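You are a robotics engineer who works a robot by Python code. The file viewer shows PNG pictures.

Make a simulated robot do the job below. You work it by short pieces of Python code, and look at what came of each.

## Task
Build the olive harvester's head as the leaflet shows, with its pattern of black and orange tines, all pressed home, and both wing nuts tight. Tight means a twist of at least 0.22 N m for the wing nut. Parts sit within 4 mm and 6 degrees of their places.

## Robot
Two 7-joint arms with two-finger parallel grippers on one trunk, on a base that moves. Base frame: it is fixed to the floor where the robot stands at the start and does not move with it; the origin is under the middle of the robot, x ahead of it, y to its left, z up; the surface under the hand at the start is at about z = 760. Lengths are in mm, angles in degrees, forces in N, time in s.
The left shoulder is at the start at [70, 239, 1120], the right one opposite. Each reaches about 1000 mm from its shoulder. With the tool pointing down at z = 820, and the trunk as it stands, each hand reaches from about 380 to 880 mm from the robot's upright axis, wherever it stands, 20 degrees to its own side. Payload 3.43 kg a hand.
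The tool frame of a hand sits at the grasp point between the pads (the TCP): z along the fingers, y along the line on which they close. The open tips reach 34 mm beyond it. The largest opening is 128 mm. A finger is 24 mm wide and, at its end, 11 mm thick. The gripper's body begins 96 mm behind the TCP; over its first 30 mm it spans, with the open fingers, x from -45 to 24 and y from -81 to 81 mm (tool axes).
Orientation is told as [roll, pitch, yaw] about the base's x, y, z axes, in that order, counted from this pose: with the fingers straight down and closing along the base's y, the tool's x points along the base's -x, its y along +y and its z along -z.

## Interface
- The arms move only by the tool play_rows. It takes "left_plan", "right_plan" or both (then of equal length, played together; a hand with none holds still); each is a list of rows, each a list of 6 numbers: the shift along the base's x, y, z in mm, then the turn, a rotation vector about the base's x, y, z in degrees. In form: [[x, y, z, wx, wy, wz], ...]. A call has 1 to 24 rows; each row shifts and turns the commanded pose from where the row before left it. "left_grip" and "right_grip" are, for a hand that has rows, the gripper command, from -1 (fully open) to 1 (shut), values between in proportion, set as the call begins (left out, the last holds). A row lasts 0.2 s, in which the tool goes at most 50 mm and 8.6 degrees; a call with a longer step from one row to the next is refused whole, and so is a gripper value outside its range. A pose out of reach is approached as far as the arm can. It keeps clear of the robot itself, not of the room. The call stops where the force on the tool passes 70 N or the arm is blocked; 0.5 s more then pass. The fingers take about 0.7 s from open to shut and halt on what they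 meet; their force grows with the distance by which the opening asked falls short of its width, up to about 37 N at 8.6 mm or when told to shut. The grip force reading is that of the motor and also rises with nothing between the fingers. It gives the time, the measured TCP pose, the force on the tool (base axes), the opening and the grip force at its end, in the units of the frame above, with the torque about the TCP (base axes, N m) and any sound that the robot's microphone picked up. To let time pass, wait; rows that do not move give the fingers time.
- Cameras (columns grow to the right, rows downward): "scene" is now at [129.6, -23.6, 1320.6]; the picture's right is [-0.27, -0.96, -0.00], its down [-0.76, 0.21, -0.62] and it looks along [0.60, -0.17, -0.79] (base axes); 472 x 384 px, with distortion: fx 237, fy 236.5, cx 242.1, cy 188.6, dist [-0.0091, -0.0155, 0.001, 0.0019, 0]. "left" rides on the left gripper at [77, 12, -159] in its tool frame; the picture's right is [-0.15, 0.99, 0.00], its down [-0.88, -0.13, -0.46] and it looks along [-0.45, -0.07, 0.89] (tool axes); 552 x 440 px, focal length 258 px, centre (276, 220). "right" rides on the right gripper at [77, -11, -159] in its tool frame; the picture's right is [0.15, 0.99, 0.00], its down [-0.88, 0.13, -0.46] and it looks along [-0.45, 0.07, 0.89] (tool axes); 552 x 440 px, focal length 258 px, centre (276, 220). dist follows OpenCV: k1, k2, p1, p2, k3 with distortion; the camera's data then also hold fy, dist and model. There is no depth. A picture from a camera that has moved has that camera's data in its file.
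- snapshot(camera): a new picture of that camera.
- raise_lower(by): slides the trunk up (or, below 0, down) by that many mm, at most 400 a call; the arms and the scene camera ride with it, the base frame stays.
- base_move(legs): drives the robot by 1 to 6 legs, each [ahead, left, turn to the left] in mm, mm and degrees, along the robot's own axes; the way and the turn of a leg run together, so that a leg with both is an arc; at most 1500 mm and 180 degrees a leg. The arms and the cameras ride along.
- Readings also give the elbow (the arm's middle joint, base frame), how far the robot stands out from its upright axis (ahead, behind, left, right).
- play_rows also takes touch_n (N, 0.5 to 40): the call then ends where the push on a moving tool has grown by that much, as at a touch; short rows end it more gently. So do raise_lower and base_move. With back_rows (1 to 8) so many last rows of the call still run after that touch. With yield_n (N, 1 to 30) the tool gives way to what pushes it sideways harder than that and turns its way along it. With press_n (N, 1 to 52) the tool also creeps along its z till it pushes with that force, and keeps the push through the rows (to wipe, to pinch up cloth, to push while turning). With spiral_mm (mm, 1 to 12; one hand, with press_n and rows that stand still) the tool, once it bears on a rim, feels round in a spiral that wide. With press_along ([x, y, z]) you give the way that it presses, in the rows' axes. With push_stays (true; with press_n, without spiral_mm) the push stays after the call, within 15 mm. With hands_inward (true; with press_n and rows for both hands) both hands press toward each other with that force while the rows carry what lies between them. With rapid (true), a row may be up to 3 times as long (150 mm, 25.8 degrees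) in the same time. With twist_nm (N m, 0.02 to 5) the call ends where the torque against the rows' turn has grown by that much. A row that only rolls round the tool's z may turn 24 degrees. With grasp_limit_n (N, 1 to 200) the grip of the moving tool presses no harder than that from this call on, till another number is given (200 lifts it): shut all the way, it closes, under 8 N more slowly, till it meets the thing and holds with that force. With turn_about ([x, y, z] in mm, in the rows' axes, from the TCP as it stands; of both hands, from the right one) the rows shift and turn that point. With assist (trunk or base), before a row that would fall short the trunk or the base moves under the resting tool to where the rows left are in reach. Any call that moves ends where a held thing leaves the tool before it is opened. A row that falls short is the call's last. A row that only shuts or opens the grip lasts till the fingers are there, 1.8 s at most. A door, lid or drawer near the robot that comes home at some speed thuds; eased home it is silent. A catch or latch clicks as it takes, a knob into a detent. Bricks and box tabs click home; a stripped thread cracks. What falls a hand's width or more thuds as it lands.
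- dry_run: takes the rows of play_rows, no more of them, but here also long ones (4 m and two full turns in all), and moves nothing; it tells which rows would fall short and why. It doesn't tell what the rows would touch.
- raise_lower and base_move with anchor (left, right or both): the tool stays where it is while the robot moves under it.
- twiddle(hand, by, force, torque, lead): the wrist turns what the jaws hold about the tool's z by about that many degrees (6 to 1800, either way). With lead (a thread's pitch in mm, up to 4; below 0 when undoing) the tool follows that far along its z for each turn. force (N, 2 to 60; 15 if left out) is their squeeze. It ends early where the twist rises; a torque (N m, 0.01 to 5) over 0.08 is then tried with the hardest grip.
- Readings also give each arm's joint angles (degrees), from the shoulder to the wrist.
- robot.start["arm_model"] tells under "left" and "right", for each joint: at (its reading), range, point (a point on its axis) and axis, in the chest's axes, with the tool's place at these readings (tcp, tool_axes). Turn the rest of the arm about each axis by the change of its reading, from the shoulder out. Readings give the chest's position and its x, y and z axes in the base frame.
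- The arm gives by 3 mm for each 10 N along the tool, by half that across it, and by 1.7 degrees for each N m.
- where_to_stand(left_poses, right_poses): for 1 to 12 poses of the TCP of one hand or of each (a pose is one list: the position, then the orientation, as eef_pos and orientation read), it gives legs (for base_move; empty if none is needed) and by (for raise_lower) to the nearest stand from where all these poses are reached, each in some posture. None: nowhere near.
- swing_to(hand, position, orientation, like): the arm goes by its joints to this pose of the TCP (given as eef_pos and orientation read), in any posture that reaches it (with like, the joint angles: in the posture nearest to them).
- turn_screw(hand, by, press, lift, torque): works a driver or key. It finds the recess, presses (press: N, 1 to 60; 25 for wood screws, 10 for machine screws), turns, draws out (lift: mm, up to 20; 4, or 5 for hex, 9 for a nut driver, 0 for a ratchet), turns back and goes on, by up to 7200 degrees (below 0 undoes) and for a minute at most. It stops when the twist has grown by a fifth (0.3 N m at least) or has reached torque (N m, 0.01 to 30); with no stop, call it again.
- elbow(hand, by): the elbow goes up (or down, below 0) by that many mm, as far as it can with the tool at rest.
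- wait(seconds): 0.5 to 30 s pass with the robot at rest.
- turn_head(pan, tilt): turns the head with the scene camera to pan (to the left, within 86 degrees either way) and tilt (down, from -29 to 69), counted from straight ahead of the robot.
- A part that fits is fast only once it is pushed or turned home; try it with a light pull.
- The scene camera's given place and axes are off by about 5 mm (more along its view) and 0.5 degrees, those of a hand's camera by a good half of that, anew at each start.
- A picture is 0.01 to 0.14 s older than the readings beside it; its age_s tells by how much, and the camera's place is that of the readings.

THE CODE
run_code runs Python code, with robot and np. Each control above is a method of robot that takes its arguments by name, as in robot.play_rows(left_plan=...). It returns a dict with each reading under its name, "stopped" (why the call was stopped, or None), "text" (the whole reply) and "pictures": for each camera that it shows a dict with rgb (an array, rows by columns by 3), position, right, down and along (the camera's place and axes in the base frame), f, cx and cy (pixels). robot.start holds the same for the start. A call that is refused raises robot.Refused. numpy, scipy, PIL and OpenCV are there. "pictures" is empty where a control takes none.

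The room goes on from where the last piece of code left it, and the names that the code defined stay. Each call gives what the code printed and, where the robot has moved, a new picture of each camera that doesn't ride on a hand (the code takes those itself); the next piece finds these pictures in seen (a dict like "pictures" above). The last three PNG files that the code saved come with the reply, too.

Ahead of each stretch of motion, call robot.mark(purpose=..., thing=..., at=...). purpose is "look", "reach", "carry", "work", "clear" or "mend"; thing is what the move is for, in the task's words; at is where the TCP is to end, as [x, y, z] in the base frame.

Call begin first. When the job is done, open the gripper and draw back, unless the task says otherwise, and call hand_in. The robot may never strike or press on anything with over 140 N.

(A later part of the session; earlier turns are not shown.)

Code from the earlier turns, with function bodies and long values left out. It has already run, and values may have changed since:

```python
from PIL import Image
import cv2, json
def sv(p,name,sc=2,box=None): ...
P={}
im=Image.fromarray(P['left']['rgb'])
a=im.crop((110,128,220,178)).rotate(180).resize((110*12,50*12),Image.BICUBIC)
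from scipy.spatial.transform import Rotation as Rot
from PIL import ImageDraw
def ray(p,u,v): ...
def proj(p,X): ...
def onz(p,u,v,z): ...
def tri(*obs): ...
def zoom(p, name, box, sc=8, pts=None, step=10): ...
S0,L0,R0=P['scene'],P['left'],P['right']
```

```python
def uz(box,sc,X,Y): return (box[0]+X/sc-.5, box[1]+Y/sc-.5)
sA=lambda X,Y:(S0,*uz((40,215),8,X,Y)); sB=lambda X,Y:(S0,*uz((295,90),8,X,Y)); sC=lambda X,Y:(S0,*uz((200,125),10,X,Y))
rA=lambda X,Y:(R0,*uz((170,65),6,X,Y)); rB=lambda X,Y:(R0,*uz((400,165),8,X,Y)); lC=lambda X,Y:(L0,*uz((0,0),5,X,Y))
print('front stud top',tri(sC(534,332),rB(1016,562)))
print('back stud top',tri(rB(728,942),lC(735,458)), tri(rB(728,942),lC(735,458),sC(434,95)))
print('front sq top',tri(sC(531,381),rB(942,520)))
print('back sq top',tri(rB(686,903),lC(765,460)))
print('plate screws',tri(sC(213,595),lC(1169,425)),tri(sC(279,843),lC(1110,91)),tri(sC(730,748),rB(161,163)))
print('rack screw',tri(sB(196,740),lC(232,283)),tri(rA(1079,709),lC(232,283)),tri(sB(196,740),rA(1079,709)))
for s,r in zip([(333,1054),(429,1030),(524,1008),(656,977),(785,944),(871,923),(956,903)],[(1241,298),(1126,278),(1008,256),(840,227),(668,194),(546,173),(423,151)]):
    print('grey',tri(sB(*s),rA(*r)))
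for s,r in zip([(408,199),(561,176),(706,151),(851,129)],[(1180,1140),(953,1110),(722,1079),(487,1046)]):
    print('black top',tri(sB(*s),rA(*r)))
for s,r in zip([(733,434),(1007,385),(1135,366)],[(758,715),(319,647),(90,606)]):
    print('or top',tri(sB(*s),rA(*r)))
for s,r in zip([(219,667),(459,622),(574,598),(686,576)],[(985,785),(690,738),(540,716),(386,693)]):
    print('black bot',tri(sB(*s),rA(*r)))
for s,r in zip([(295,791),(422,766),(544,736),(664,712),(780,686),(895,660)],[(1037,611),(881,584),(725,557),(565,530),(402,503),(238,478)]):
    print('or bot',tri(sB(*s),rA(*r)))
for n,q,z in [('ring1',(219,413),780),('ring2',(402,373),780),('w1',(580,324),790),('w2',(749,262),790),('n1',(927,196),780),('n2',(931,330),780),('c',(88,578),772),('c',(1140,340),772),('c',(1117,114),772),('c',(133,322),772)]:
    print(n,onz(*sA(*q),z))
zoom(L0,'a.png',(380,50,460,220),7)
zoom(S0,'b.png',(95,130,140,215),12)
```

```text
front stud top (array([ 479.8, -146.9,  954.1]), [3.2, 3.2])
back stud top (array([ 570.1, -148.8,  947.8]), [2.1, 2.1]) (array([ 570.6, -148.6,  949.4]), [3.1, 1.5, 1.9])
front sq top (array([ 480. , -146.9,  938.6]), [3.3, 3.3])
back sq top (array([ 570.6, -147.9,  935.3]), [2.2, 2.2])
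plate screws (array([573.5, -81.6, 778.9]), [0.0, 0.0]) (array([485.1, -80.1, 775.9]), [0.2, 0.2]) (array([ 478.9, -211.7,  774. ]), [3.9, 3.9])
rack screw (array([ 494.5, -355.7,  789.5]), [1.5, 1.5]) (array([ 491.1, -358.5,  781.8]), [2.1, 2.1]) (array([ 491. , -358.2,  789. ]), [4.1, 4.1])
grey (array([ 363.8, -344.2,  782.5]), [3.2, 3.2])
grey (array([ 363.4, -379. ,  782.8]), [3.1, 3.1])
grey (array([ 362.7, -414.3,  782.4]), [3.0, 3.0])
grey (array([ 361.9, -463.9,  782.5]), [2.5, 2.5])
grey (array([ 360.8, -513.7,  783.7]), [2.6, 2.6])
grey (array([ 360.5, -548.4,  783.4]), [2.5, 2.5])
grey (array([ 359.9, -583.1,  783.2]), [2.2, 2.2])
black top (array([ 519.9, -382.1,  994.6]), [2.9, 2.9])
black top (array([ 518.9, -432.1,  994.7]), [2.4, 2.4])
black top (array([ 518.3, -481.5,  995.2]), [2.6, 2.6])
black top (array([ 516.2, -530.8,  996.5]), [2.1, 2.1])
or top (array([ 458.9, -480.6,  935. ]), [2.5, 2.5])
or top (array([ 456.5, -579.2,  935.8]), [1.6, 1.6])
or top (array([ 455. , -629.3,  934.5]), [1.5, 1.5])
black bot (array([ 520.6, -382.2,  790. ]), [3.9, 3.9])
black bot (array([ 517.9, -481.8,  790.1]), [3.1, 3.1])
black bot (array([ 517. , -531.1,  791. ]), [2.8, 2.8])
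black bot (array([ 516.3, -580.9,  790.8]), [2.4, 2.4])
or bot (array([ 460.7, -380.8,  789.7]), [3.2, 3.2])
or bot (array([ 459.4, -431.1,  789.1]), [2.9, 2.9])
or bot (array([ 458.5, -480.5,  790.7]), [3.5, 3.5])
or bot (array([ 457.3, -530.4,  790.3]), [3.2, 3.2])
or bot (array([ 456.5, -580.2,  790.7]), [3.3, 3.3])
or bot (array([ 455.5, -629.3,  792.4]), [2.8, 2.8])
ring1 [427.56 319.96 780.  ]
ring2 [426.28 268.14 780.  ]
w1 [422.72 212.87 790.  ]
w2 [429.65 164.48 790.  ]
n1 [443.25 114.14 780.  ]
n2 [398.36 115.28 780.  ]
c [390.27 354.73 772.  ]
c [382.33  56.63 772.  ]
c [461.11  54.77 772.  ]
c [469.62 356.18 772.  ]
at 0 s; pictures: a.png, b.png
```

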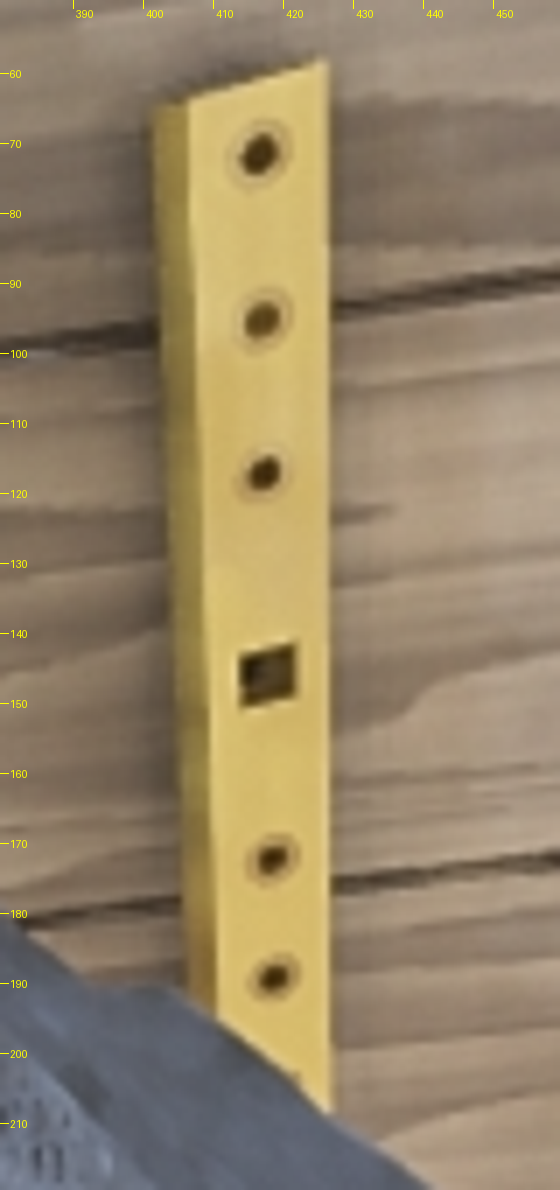

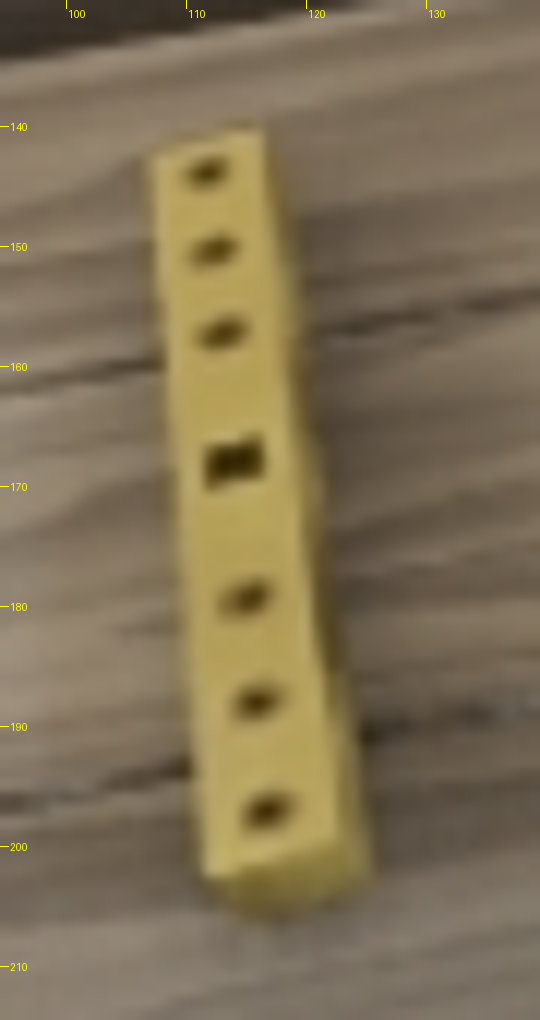

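```python
lA=lambda X,Y:(L0,*uz((380,50),7,X,Y)); sD=lambda X,Y:(S0,*uz((95,130),12,X,Y))
for l,s in zip([(259,154),(262,319),(264,473),(268,676),(272,859),(274,977)],[(267,811),(256,702),(246,598),(234,462),(221,332),(213,251)]):
    print('yellow',tri(lA(*l),sD(*s)))
f25=lambda p,X,Y:(p,X/2.5-.5,Y/2.5-.5)
print('leaflet',tri(f25(S0,403,440),f25(L0,850,310)),tri(f25(S0,729,400),f25(L0,272,344)),tri(f25(S0,727,141),f25(L0,66,759)))
RB=np.diag([-1.,1,-1])
def Rof(o): return Rot.from_euler('xyz',o,degrees=True).as_matrix()@RB
ST=dict(robot.start); LOG=[]; PICS=[]
def upd(r):
    global ST
    for k,v in r.items():
        if k not in('pictures',): ST[k]=v
    return r
def pos(h): return np.array(ST[h+'_eef_pos'],float)
def ori(h): return np.array(ST[h+'_orientation'],float)
def gw(w): return float(np.clip(1-w/64.05,-1,1))
def show(h,r=None):
    print(h,'t',ST['clock'],'pos',ST[h+'_eef_pos'],'ori',ST[h+'_orientation'],'F',ST[h+'_contact_force'],'T',ST[h+'_torque'],'w',ST[h+'_gripper_width'],'g',ST[h+'_grasp_force'],'q',ST[h+'_joint angles'],'stop',ST.get('stopped'))
def path_rows(p0,o0,wps,o1=None,vmax=40,wmax=7.5,n=None,blend=25,turn_span=(0,1)):
    # smooth path through way points, eased at both ends; the turn runs along with it
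    pts=[np.array(p0,float)]+[np.array(w,float) for w in wps]
    dense=[pts[0]]
    for i in range(1,len(pts)-1):
        a,b,c=pts[i-1:i+2]; la,lc=np.linalg.norm(b-a),np.linalg.norm(c-b)
        ra,rc=min(blend,la*.49),min(blend,lc*.49)
        s=b+(a-b)/la*ra; e=b+(c-b)/lc*rc
        for t in np.linspace(0,1,12): dense.append((1-t)**2*s+2*t*(1-t)*b+t*t*e)
    dense.append(pts[-1]); dense=np.array(dense)
    cum=np.r_[0,np.cumsum(np.linalg.norm(np.diff(dense,axis=0),axis=1))]; Lp=cum[-1]
    rv=np.zeros(3) if o1 is None else Rot.from_matrix(Rof(o1)@Rof(o0).T).as_rotvec(degrees=True)
    ang=np.linalg.norm(rv)
    def prof(n):
        v=np.minimum(1,np.minimum(np.arange(1,n+1),np.arange(n,0,-1))/2.5); s=np.r_[0,np.cumsum(v)/v.sum()]
        return s,np.clip((s-turn_span[0])/(turn_span[1]-turn_span[0]),0,1)
    if n is None:
        n=1
        while True:
            s,ts=prof(n)
            if np.diff(s).max()*Lp<=vmax and np.diff(ts).max()*ang<=wmax: break
            n+=1
    s,ts=prof(n)
    Q=np.stack([np.interp(s*Lp,cum,dense[:,k]) for k in range(3)],1) if Lp>1e-6 else np.tile(pts[0],(n+1,1))
    return [[*map(float,Q[i+1]-Q[i]),*map(float,rv*(ts[i+1]-ts[i]))] for i in range(n)]
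def rows(h,wps,o1=None,**k):
    if np.ndim(wps[0])==0: wps=[wps]
    return path_rows(pos(h),ori(h),wps,o1,**k)
def play(h,rw,w=None,grip=None,quiet=False,**kw):
    a={h+'_plan':rw}
    if w is not None: a[h+'_grip']=gw(w)
    if grip is not None: a[h+'_grip']=grip
    r=upd(robot.play_rows(**a,**kw)); LOG.append(r['text'])
    if not quiet: show(h)
    return r
def dry(h,rw):
    r=robot.dry_run(**{h+'_plan':rw}); print(len(rw),'rows:',r['text'][:700]); return r
def snap(c,tag=''):
    r=upd(robot.snapshot(camera=c)); p=dict(r['pictures'][c]); p['cam']=c; p['tag']=tag
    if c!='scene': p['tcp']=pos(c); p['ori']=ori(c); p['w']=ST[c+'_gripper_width']
    PICS.append(p); return p
for c,p in P.items():
    p['cam']=c;p['tag']='start'
    if c!='scene': p['tcp']=pos(c); p['ori']=ori(c); p['w']=ST[c+'_gripper_width']
    PICS.append(p)
rw=rows('left',[427,320,900],[0,0,-90]); dry('left',rw)
def seq(h,poses):
    p,o=pos(h),ori(h); out=[]
    for q,oo in poses:
        out.append([*map(float,np.array(q)-p),*map(float,Rot.from_matrix(Rof(oo)@Rof(o).T).as_rotvec(degrees=True))]); p,o=np.array(q,float),oo
    return out
dry('left',seq('left',[([427,320,900],[0,0,-90]),([427,320,805],[0,0,-90]),([427,320,900],[0,0,-90]),([500,-50,1020],[0,0,-90]),([570,-148,1020],[0,0,-90]),([570,-148,940],[0,0,-90]),([480,-147,1020],[0,0,-90]),([480,-147,940],[0,0,-90])]))
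dry('right',seq('right',[([362,-464,900],[0,0,90]),([362,-464,800],[0,0,90]),([362,-464,900],[0,0,90]),([380,-300,1020],[0,0,90]),([570,-148,1020],[0,0,90]),([570,-148,940],[0,0,90])]))
```

```text
yellow (array([598.4, 209.2, 787.6]), [1.5, 1.5])
yellow (array([632.6, 212.9, 788.3]), [1.6, 1.6])
yellow (array([666.7, 216.4, 789.3]), [1.7, 1.7])
yellow (array([715.8, 221.9, 789.5]), [1.6, 1.6])
yellow (array([763.5, 226.6, 792.3]), [1.9, 1.9])
yellow (array([797.2, 230.5, 792.4]), [2.0, 2.0])
leaflet (array([659.7,  88.5, 775. ]), [0.3, 0.3]) (array([ 622.6, -327.1,  767.2]), [0.5, 0.5]) (array([ 769.7, -340.4, 1028.7]), [3.0, 3.0])
14 rows: every row is in reach
8 rows: every row is in reach
6 rows: every row is in reach
at 0 s; pictures: scene
```

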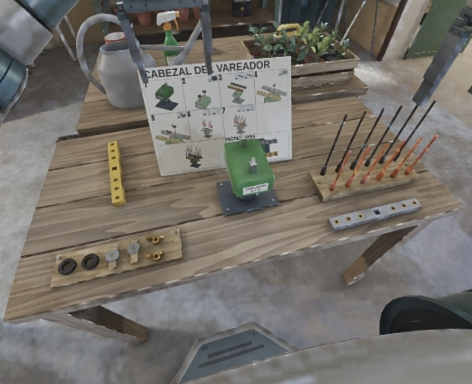

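```python
robot.mark(purpose='reach',thing='rubber ring',at=[427,320,890])
r=play('left',rows('left',[[520,200,1000],[427,320,890]],[0,0,-90],blend=80),w=66)
print(r['text'])
L1=snap('left','ring1 pre'); sv(L1,'a.png',2.5)
```

```text
left t 4.0 pos [424.2, 321.7, 890.2] ori [-0.2, -0.2, -89.9] F [-0.2, -1.0, -0.2] T [-0.04, 0.02, 0.02] w 66.2 g 0.1 q [86.0, 67.2, -85.2, 135.0, 89.9, -91.7, -22.2] stop None
clock: 4.0
left_eef_pos: [424.2, 321.7, 890.2]
left_orientation: [-0.2, -0.2, -89.9]
left_contact_force: [-0.2, -1.0, -0.2]
left_torque: [-0.04, 0.02, 0.02]
left_gripper_width: 66.2
left_grasp_force: 0.1
left_joint angles: [86.0, 67.2, -85.2, 135.0, 89.9, -91.7, -22.2]
left_elbow: [266.4, 620.4, 1114.2]
right_eef_pos: [425.0, -512.8, 1108.1]
right_orientation: [0.2, 0.2, 0.0]
right_contact_force: [0.1, -0.7, -0.1]
right_torque: [-0.05, 0.03, -0.02]
right_gripper_width: 128.3
right_grasp_force: 0.0
right_joint angles: [0.5, 117.6, 10.3, 110.2, 119.6, -89.8, 22.6]
right_elbow: [101.8, -617.0, 1331.8]
left joints allow a turn about the tool's z of: [150.0, -190.0]
trunk travel left (down, up): [-600.0, 340.0]
robot x, y, heading: [-1.5, -1.2, 0.1]
stands out: [491.0, 299.0, 691.0, 701.0]
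chest position: [3.1, -0.9, 1124.9]
chest axes: [[1.0, 0.0001, -0.0026], [-0.0001, 1.0, 0.0003], [0.0026, -0.0003, 1.0]]
head pan, tilt: [-15.6, 51.6]
at 4 s; pictures: scene, a.png
```

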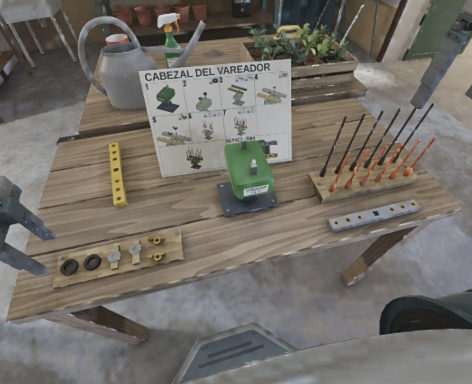

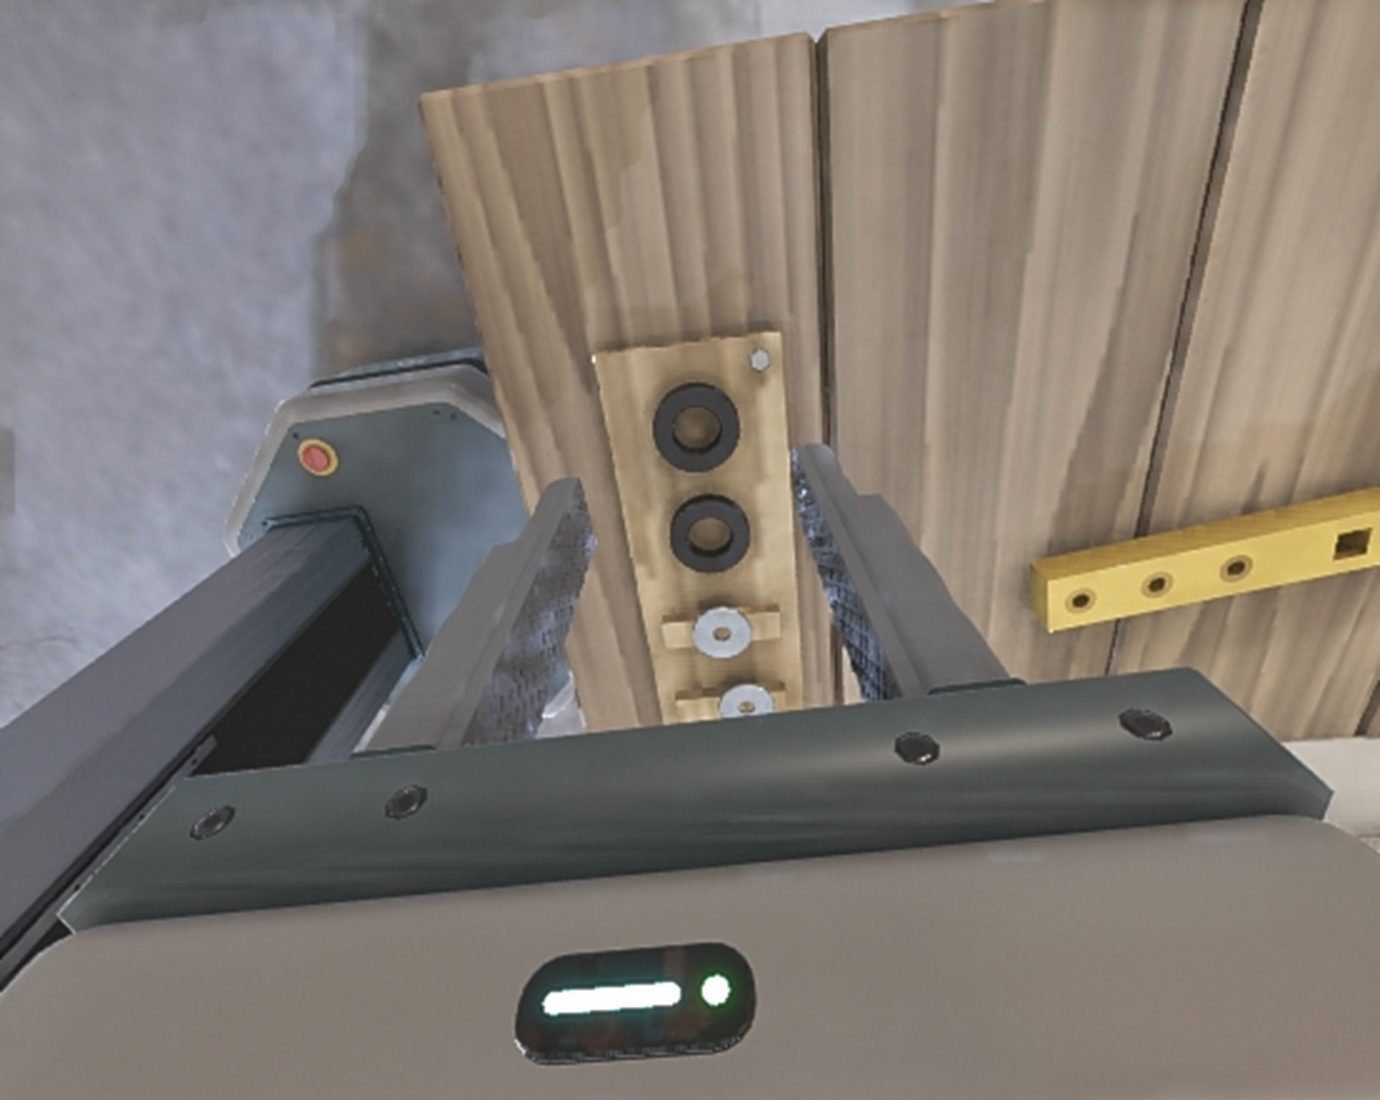

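```python
def tool2base(p,v): return p['tcp']+np.atleast_2d(v)@Rof(p['ori']).T
def tips(p):
    w=p['w']/2
    return tool2base(p,[[sx*12,sy*(w+t),34] for sy in(-1,1) for sx,t in((1,0),(1,11),(-1,0))])
zoom(L1,'a.png',(205,120,355,295),8,pts=proj(L1,tips(L1)))
zoom(L0,'b.png',(150,150,400,240),5,pts=proj(L0,tips(L0)))
zoom(L1,'c.png',(400,180,552,270),8)
for p in (L0,L1,R0):
    R=Rof(p['ori']); print((p['position']-p['tcp'])@R, np.array([p['right'],p['down'],p['along']])@R*100)
```

```text
[  77.36   11.32 -158.66] [[-15.04  98.87   0.26]
 [-88.09 -13.28 -45.44]
 [-44.89  -7.05  89.09]]
[  77.03   12.58 -158.21] [[-14.58  98.94   0.08]
 [-88.07 -12.94 -45.57]
 [-45.08  -6.72  89.01]]
[  76.45  -10.65 -158.37] [[ 14.71  98.91   0.28]
 [-88.    13.22 -45.62]
 [-45.15   6.46  88.99]]
at 4 s; pictures: a.png, b.png, c.png
```

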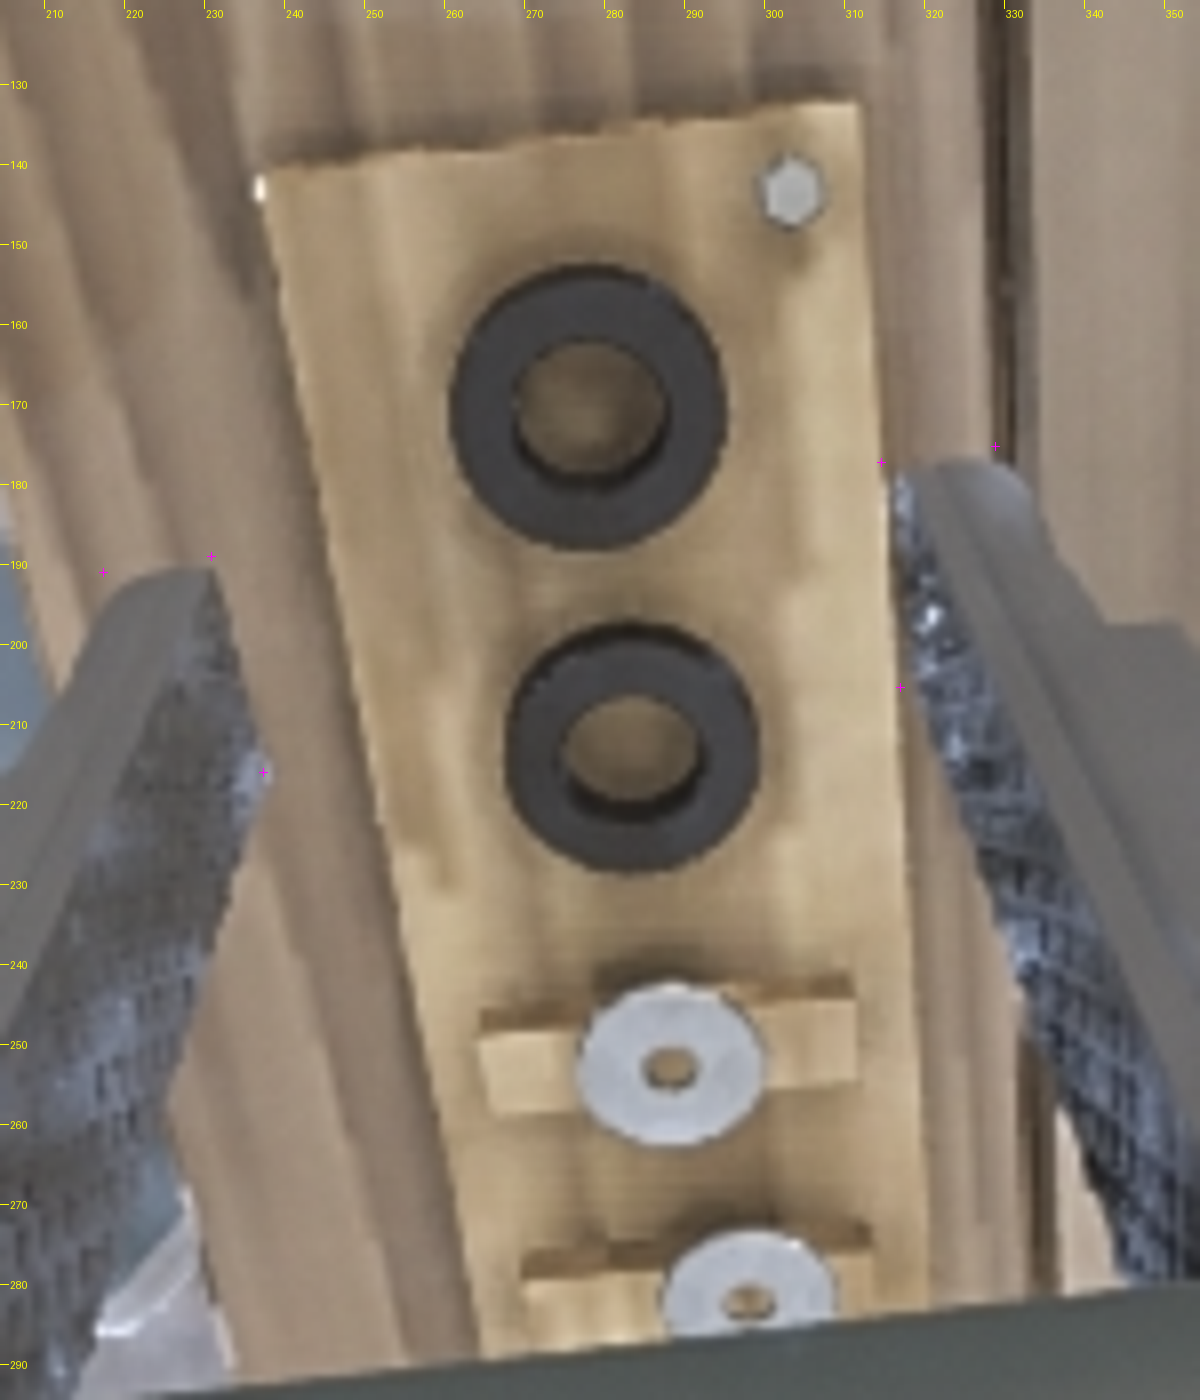

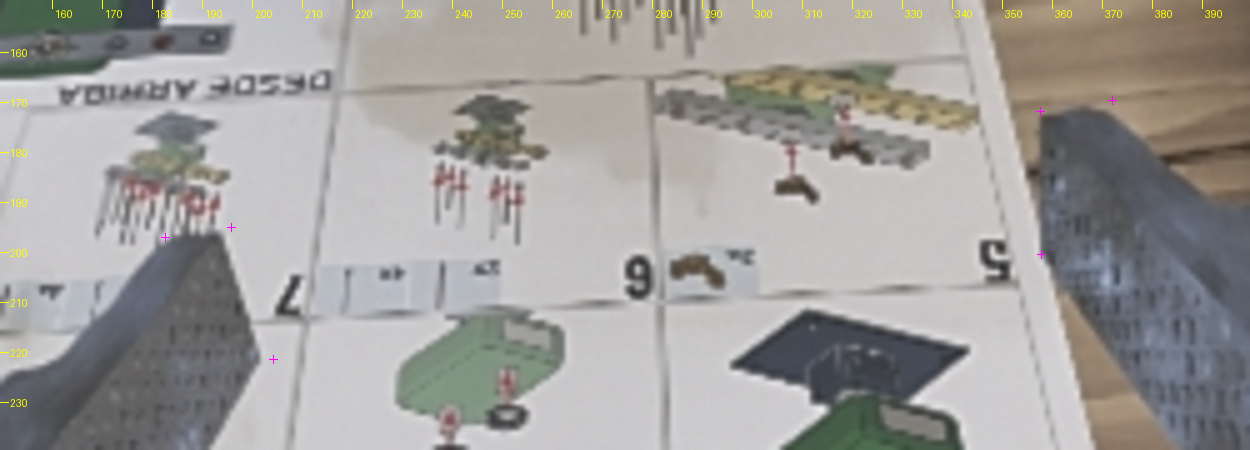

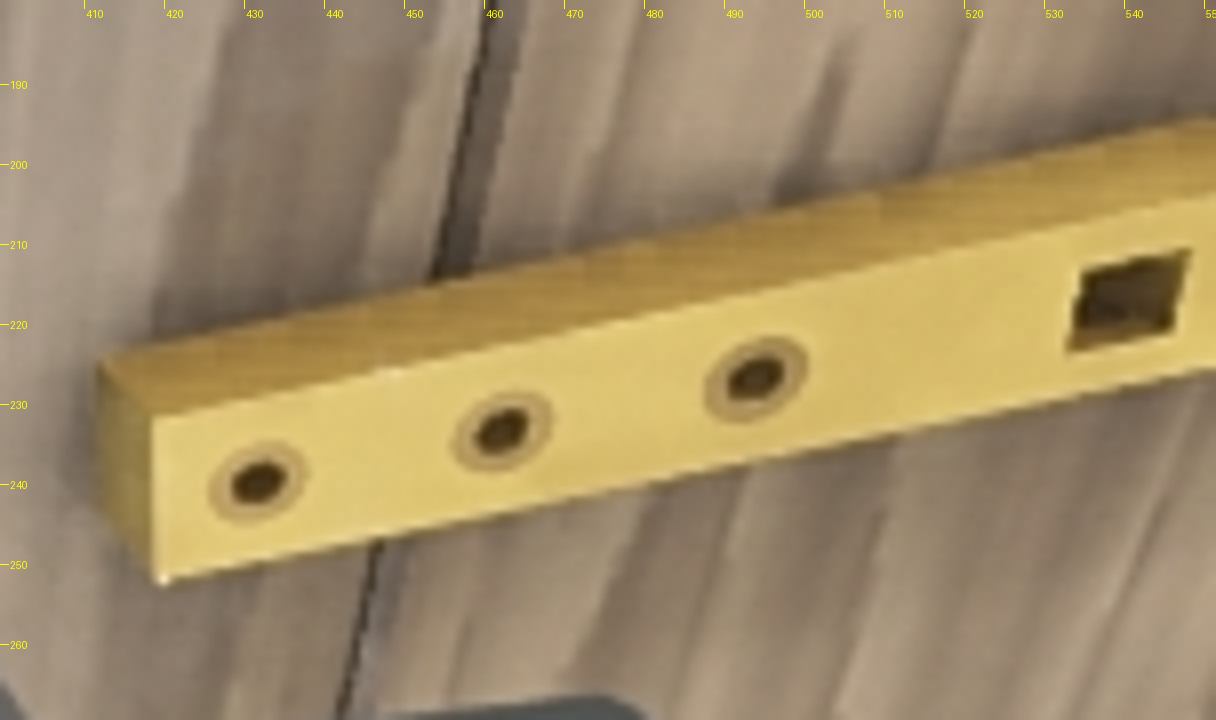

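```python
l1=lambda X,Y:(L1,*uz((205,120),8,X,Y)); l1c=lambda X,Y:(L1,*uz((400,180),8,X,Y))
for l,s in zip([(259,154),(262,319),(264,473),(268,676)],[(259,482),(501,431),(755,378),(1129,301)]):
    print('yellow',tri(lA(*l),l1c(*s)))
print('corner top',tri(lA(188,100),l1c(153,418)),'bottom',tri(lA(153,105),l1c(97,362)) )
print('corner top2',tri(lA(328,60),l1c(153,418)),tri(lA(188,100),l1c(158,587)),tri(lA(153,105),l1c(108,520)))
for n,a,b in [('ring1',(219,410),(589.5,416)),('ring2',(402,370),(633,758)),('w1',(580,324),(670,1068)),('w2',(749,262),(749,1302)),('screw',(156,339),(791,191)),('corner',(133,322),(861,103)),('corner',(86,577),(254,166))]:
    print(n,tri(sA(*a),l1(*b)))
for z in (775,780,785):
    print(z,onz(*l1(589.5,416),z),onz(*l1(633,758),z),np.linalg.norm(onz(*l1(449,416),z)-onz(*l1(728,416),z)),np.linalg.norm(onz(*l1(514,416),z)-onz(*l1(668,416),z)), np.linalg.norm(onz(*l1(576,1068),z)-onz(*l1(765,1068),z)))
```

```text
yellow (array([598.6, 210.2, 782.4]), [0.1, 0.1])
yellow (array([633.1, 214.2, 782.3]), [0.1, 0.1])
yellow (array([668. , 218.2, 782.3]), [0.3, 0.3])
yellow (array([717.7, 223.9, 782.5]), [0.3, 0.3])
corner top (array([589.6, 206.5, 758.6]), [5.1, 5.1]) bottom (array([589.4, 206.5, 739.6]), [5.2, 5.2])
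corner top2 (array([582.1, 223.6, 781.9]), [0.1, 0.1]) (array([585.4, 193.1, 782.9]), [0.0, 0.0]) (array([585.6, 193.5, 764.7]), [0.6, 0.6])
ring1 (array([427.4, 319.7, 781.1]), [0.5, 0.5])
ring2 (array([426.5, 268.3, 780.3]), [0.6, 0.6])
w1 (array([425.5, 216. , 783.6]), [0.7, 0.7])
w2 (array([432.8, 167.2, 783. ]), [0.8, 0.8])
screw (array([457.2, 344.2, 778.3]), [0.9, 0.9])
corner (array([466.8, 353.5, 776. ]), [0.4, 0.4])
corner (array([389.3, 355.8, 772.6]), [1.4, 1.4])
775 [426.75 318.17 775.  ] [425.84 266.   775.  ] 37.944022866442666 20.943818712949547 30.19698777174
780 [426.94 319.65 780.  ] [426.05 268.44 780.  ] 37.24933185826904 20.560372746033583 29.64413189895088
785 [427.13 321.14 785.  ] [426.26 270.88 785.  ] 36.55464085009542 20.176926779117615 29.091276026161815
at 4 s; pictures: none, as the robot has not moved
```

```python
def camR(p): return np.array([p['right'],p['down'],p['along']]).T
def mount(h):
    ps=[p for p in PICS if p['cam']==h]
    seen_=[];T=[];Rs=[]
    for p in ps:
        k=tuple(p['tcp'])
        if k in seen_: continue
        seen_.append(k); R=Rof(p['ori']); T.append((p['position']-p['tcp'])@R); Rs.append(R.T@camR(p))
    return np.mean(T,0),Rot.from_matrix(np.array(Rs)).mean().as_matrix(),np.std(T,0),len(T)
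def true_pose(p):
    t,Rm,_,_=mount(p['cam']); R=Rot.from_matrix(camR(p)).as_matrix()@Rm.T
    return p['position']-R@t, Rot.from_matrix(R@RB).as_euler('xyz',degrees=True)
print(true_pose(L1))
robot.mark(purpose='reach',thing='rubber ring',at=[427,319.7,809])
p0,o0=true_pose(L1)
play('left',path_rows(p0,o0,[[427,319.7,840],[427,319.7,817]],[0,0,-90],vmax=25),w=54)
L2=snap('left','ring1 near'); print(true_pose(L2))
zoom(L2,'a.png',(205,140,355,295),8,pts=proj(L2,np.r_[tips(L2),[[427,319.7,780]]]))
```

```text
(array([425.12, 321.36, 890.03]), array([ -0.16,  -0.25, -89.77]))
left t 5.2 pos [430.3, 318.0, 816.9] ori [-0.2, 0.3, -90.3] F [0.5, 0.4, 0.2] T [0.0, 0.01, -0.01] w 54.3 g 0.1 q [77.7, 65.8, -89.0, 133.4, 79.2, -86.3, -22.5] stop None
(array([429.78, 318.3 , 816.73]), array([ -0.1 ,   0.17, -90.29]))
at 5 s; pictures: scene, a.png
```

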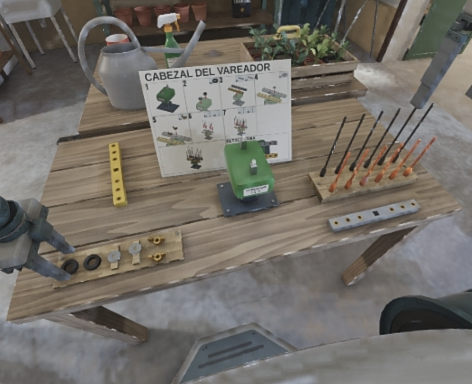

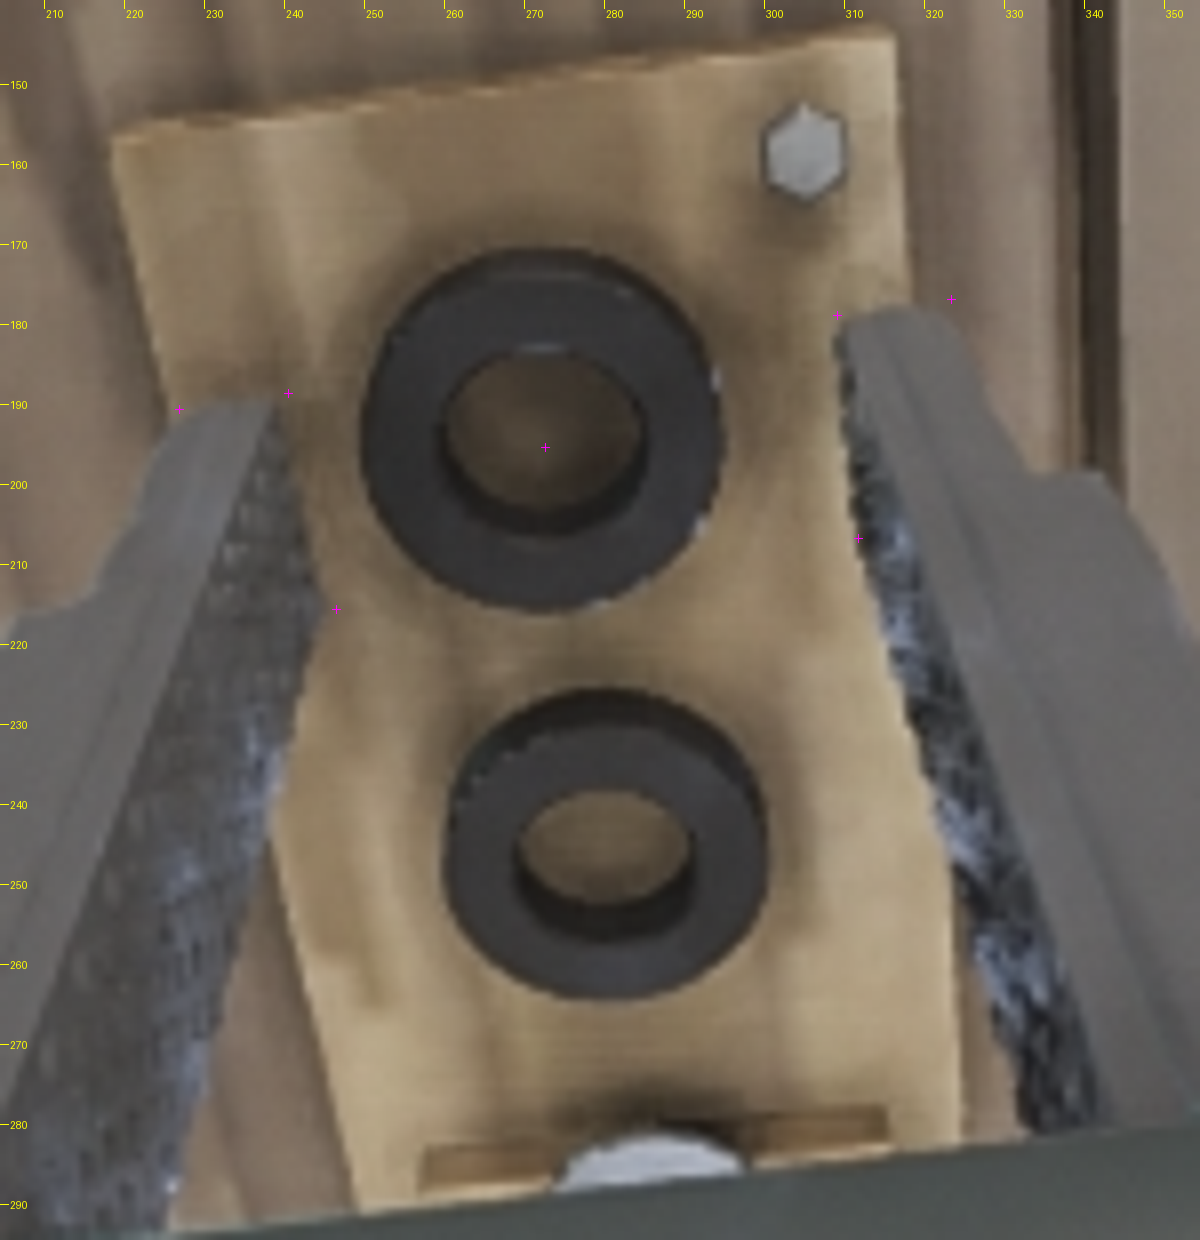

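```python
r=play('left',[[-1.3,.7,-2,0,0,0],[-1.2,.7,-2,0,0,0]]+[[0,0,-1.5,0,0,0]]*6,touch_n=3)
print(r['text'][:400])
L3=snap('left','ring1 touch'); print(true_pose(L3))
zoom(L3,'a.png',(205,140,355,295),6,pts=proj(L3,np.r_[tips(L3),[[427,319.7,780]]]))
```

```text
left t 7.3 pos [425.9, 319.7, 805.2] ori [-0.1, 0.2, -90.3] F [0.4, 0.3, 0.2] T [0.0, 0.01, -0.01] w 54.3 g 0.0 q [76.2, 66.1, -89.6, 133.7, 77.3, -85.2, -22.3] stop None
clock: 7.3
left_eef_pos: [425.9, 319.7, 805.2]
left_orientation: [-0.1, 0.2, -90.3]
left_contact_force: [0.4, 0.3, 0.2]
left_torque: [0.0, 0.01, -0.01]
left_gripper_width: 54.3
left_grasp_force: 0.0
left_joint angles: [76.2, 66.1, -89.6, 133.7, 77.3, -85.2, -22.3]
left_elbow: [270.6, 616.1, 1076.6]
right_eef_pos: [425.0, -512.8, 1108.1]
right_orientation: [0.2, 0.2, 0.0]
right_contact_force: [0.4,
(array([424.93, 318.66, 805.99]), array([ -0.06,   0.21, -90.3 ]))
at 7 s; pictures: scene, a.png
```

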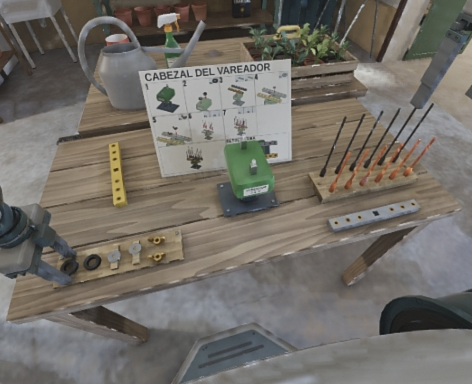

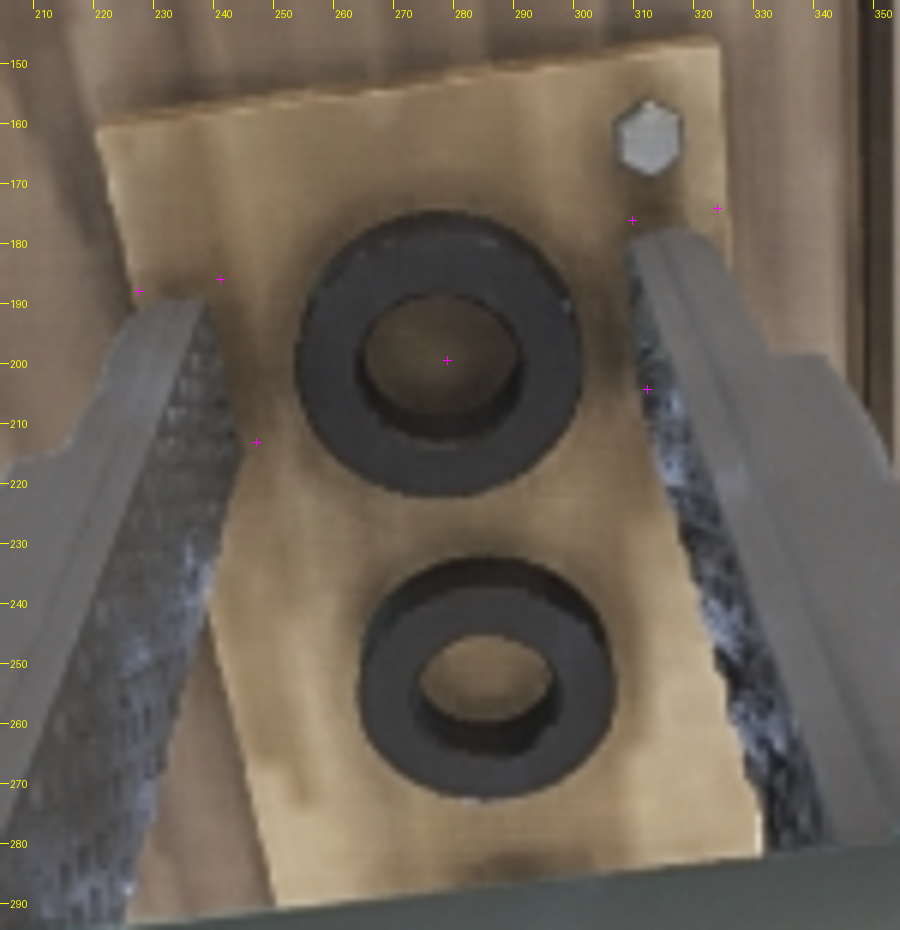

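```python
r=play('left',[[0.5,0,0,0,0,0]],grip=1,grasp_limit_n=18)
print(r['text'][-700:])
L4=snap('left','ring1 held'); print(true_pose(L4))
zoom(L4,'a.png',(225,150,335,260),10,pts=proj(L4,np.r_[tips(L4),[[427,319.7,780]]]))
```

```text
left t 8.7 pos [424.4, 320.5, 805.7] ori [-0.3, 0.3, -90.3] F [-0.4, 0.4, 0.1] T [-0.03, -0.02, 0.01] w 37.1 g 18.4 q [76.2, 66.0, -89.5, 133.4, 77.5, -85.3, -22.5] stop None
89.5, 133.4, 77.5, -85.3, -22.5]
left_elbow: [270.6, 616.1, 1076.6]
right_eef_pos: [425.0, -512.8, 1108.1]
right_orientation: [0.2, 0.2, 0.0]
right_contact_force: [0.0, -0.3, -0.4]
right_torque: [0.05, 0.03, -0.04]
right_gripper_width: 128.3
right_grasp_force: 0.0
right_joint angles: [0.5, 117.6, 10.3, 110.2, 119.6, -89.8, 22.6]
right_elbow: [99.5, -617.2, 1331.8]
left joints allow a turn about the tool's z of: [150.0, -190.0]
trunk travel left (down, up): [-607.0, 333.0]
robot x, y, heading: [-1.5, -1.2, 0.1]
stands out: [491.0, 299.0, 686.0, 701.0]
chest position: [3.1, -0.9, 1124.9]
chest axes: [[1.0, 0.0, -0.0026], [0.0, 1.0, 0.0004], [0.0026, -0.0004, 1.0]]
head pan, tilt: [-15.6, 51.6]
(array([425.76, 319.91, 804.68]), array([ -0.22,   0.34, -90.27]))
at 9 s; pictures: scene, a.png
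```

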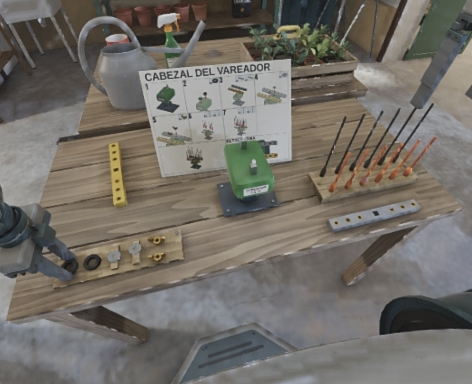

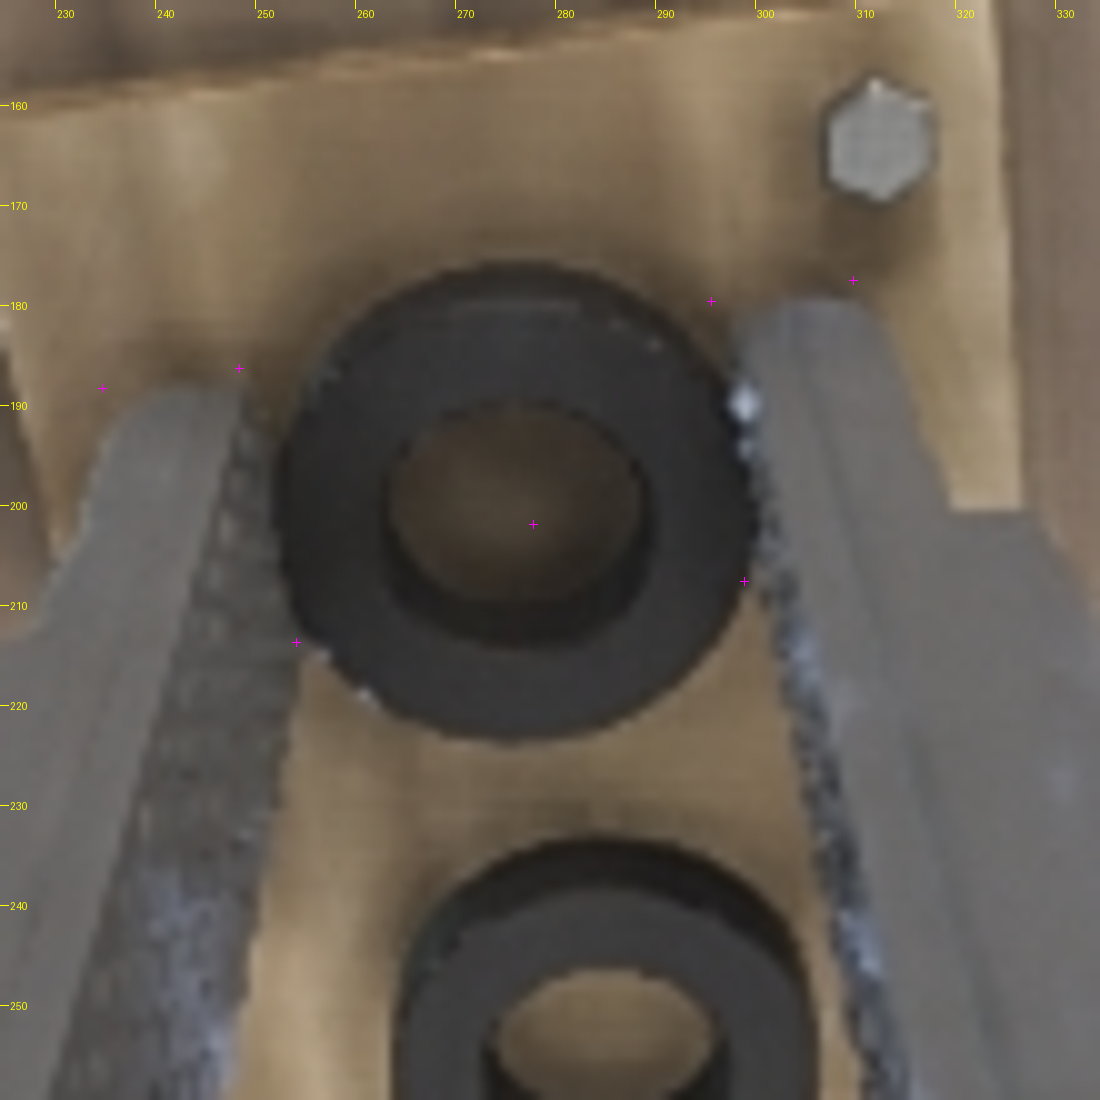

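```python
CMD={'left':[np.array([426.0,319.9,805.0]),np.array([-0.1,0.28,-90.27])],'right':[np.array([424.5,-513.3,1108.]),np.array([0.2,0.2,0.])]}
def _acc(h,rw):
    p,o=CMD[h]; R=Rof(o)
    for q in rw:
        p=p+np.array(q[:3]); R=Rot.from_rotvec(q[3:],degrees=True).as_matrix()@R
    CMD[h]=[p,Rot.from_matrix(R@RB).as_euler('xyz',degrees=True)]
def resync(h): CMD[h]=[pos(h),ori(h)]
def run(h,rw,**kw):
    r=play(h,rw,**kw)
    if r['stopped'] or any(k in kw for k in('press_n','yield_n')): resync(h)
    else: _acc(h,rw)
    ex=[l for l in r['text'].split('\n') if not l.startswith(('clock','left_','right_','trunk travel','robot x','stands out','chest ','head pan','left joints','right joints'))]
    if ex: print('   >>',ex)
    return r
def go(h,wps,o=None,vmax=40,wmax=7.5,blend=25,turn_span=(0,1),n=None,tail=0,**kw):
    if np.ndim(wps[0])==0: wps=[wps]
    rw=path_rows(*CMD[h],wps,o,vmax=vmax,wmax=wmax,blend=blend,turn_span=turn_span,n=n)+[[0.]*6]*tail
    assert len(rw)<=24,len(rw)
    return run(h,rw,**kw)
robot.mark(purpose='carry',thing='rubber ring',at=[570.5,-148.5,940])
go('left',[[426,320,880],[520,30,1020],[560,-100,1015]],[0,0,-90],blend=60)
L5=snap('left','ring1 before rear'); sv(L5,'a.png',2.5)
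```

```text
left t 12.5 pos [560.7, -99.5, 1014.3] ori [0.1, -0.2, -90.0] F [0.0, 0.2, 0.2] T [-0.01, 0.03, 0.04] w 37.1 g 18.0 q [99.0, 3.3, -81.4, 86.7, 98.3, -99.2, -5.1] stop None
at 12 s; pictures: scene, a.png
```

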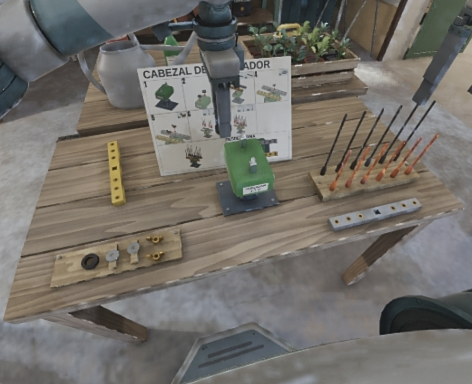

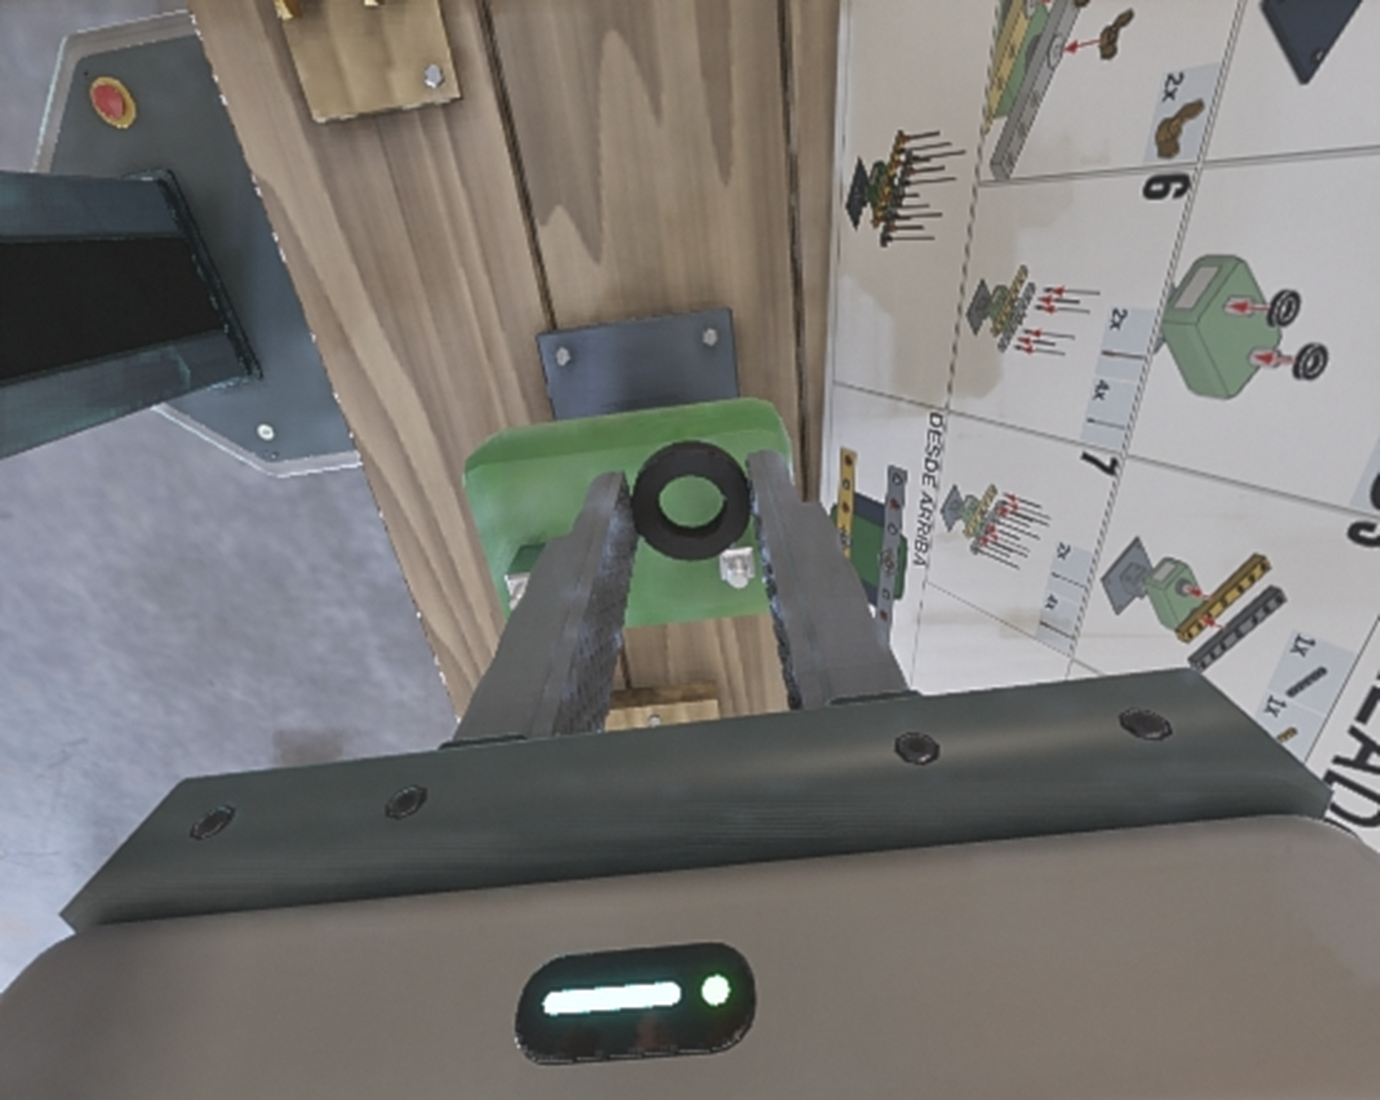

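```python
zoom(L5,'a.png',(245,170,315,245),16,step=5)
zoom(L0,'b.png',(135,72,180,108),24,step=5)
im=Image.fromarray(L5['rgb']).crop((325,0,552,300)).rotate(90,expand=True); im.resize((im.width*5,im.height*5),Image.LANCZOS).save('c.png')
```

```text
at 12 s; pictures: a.png, b.png, c.png
```

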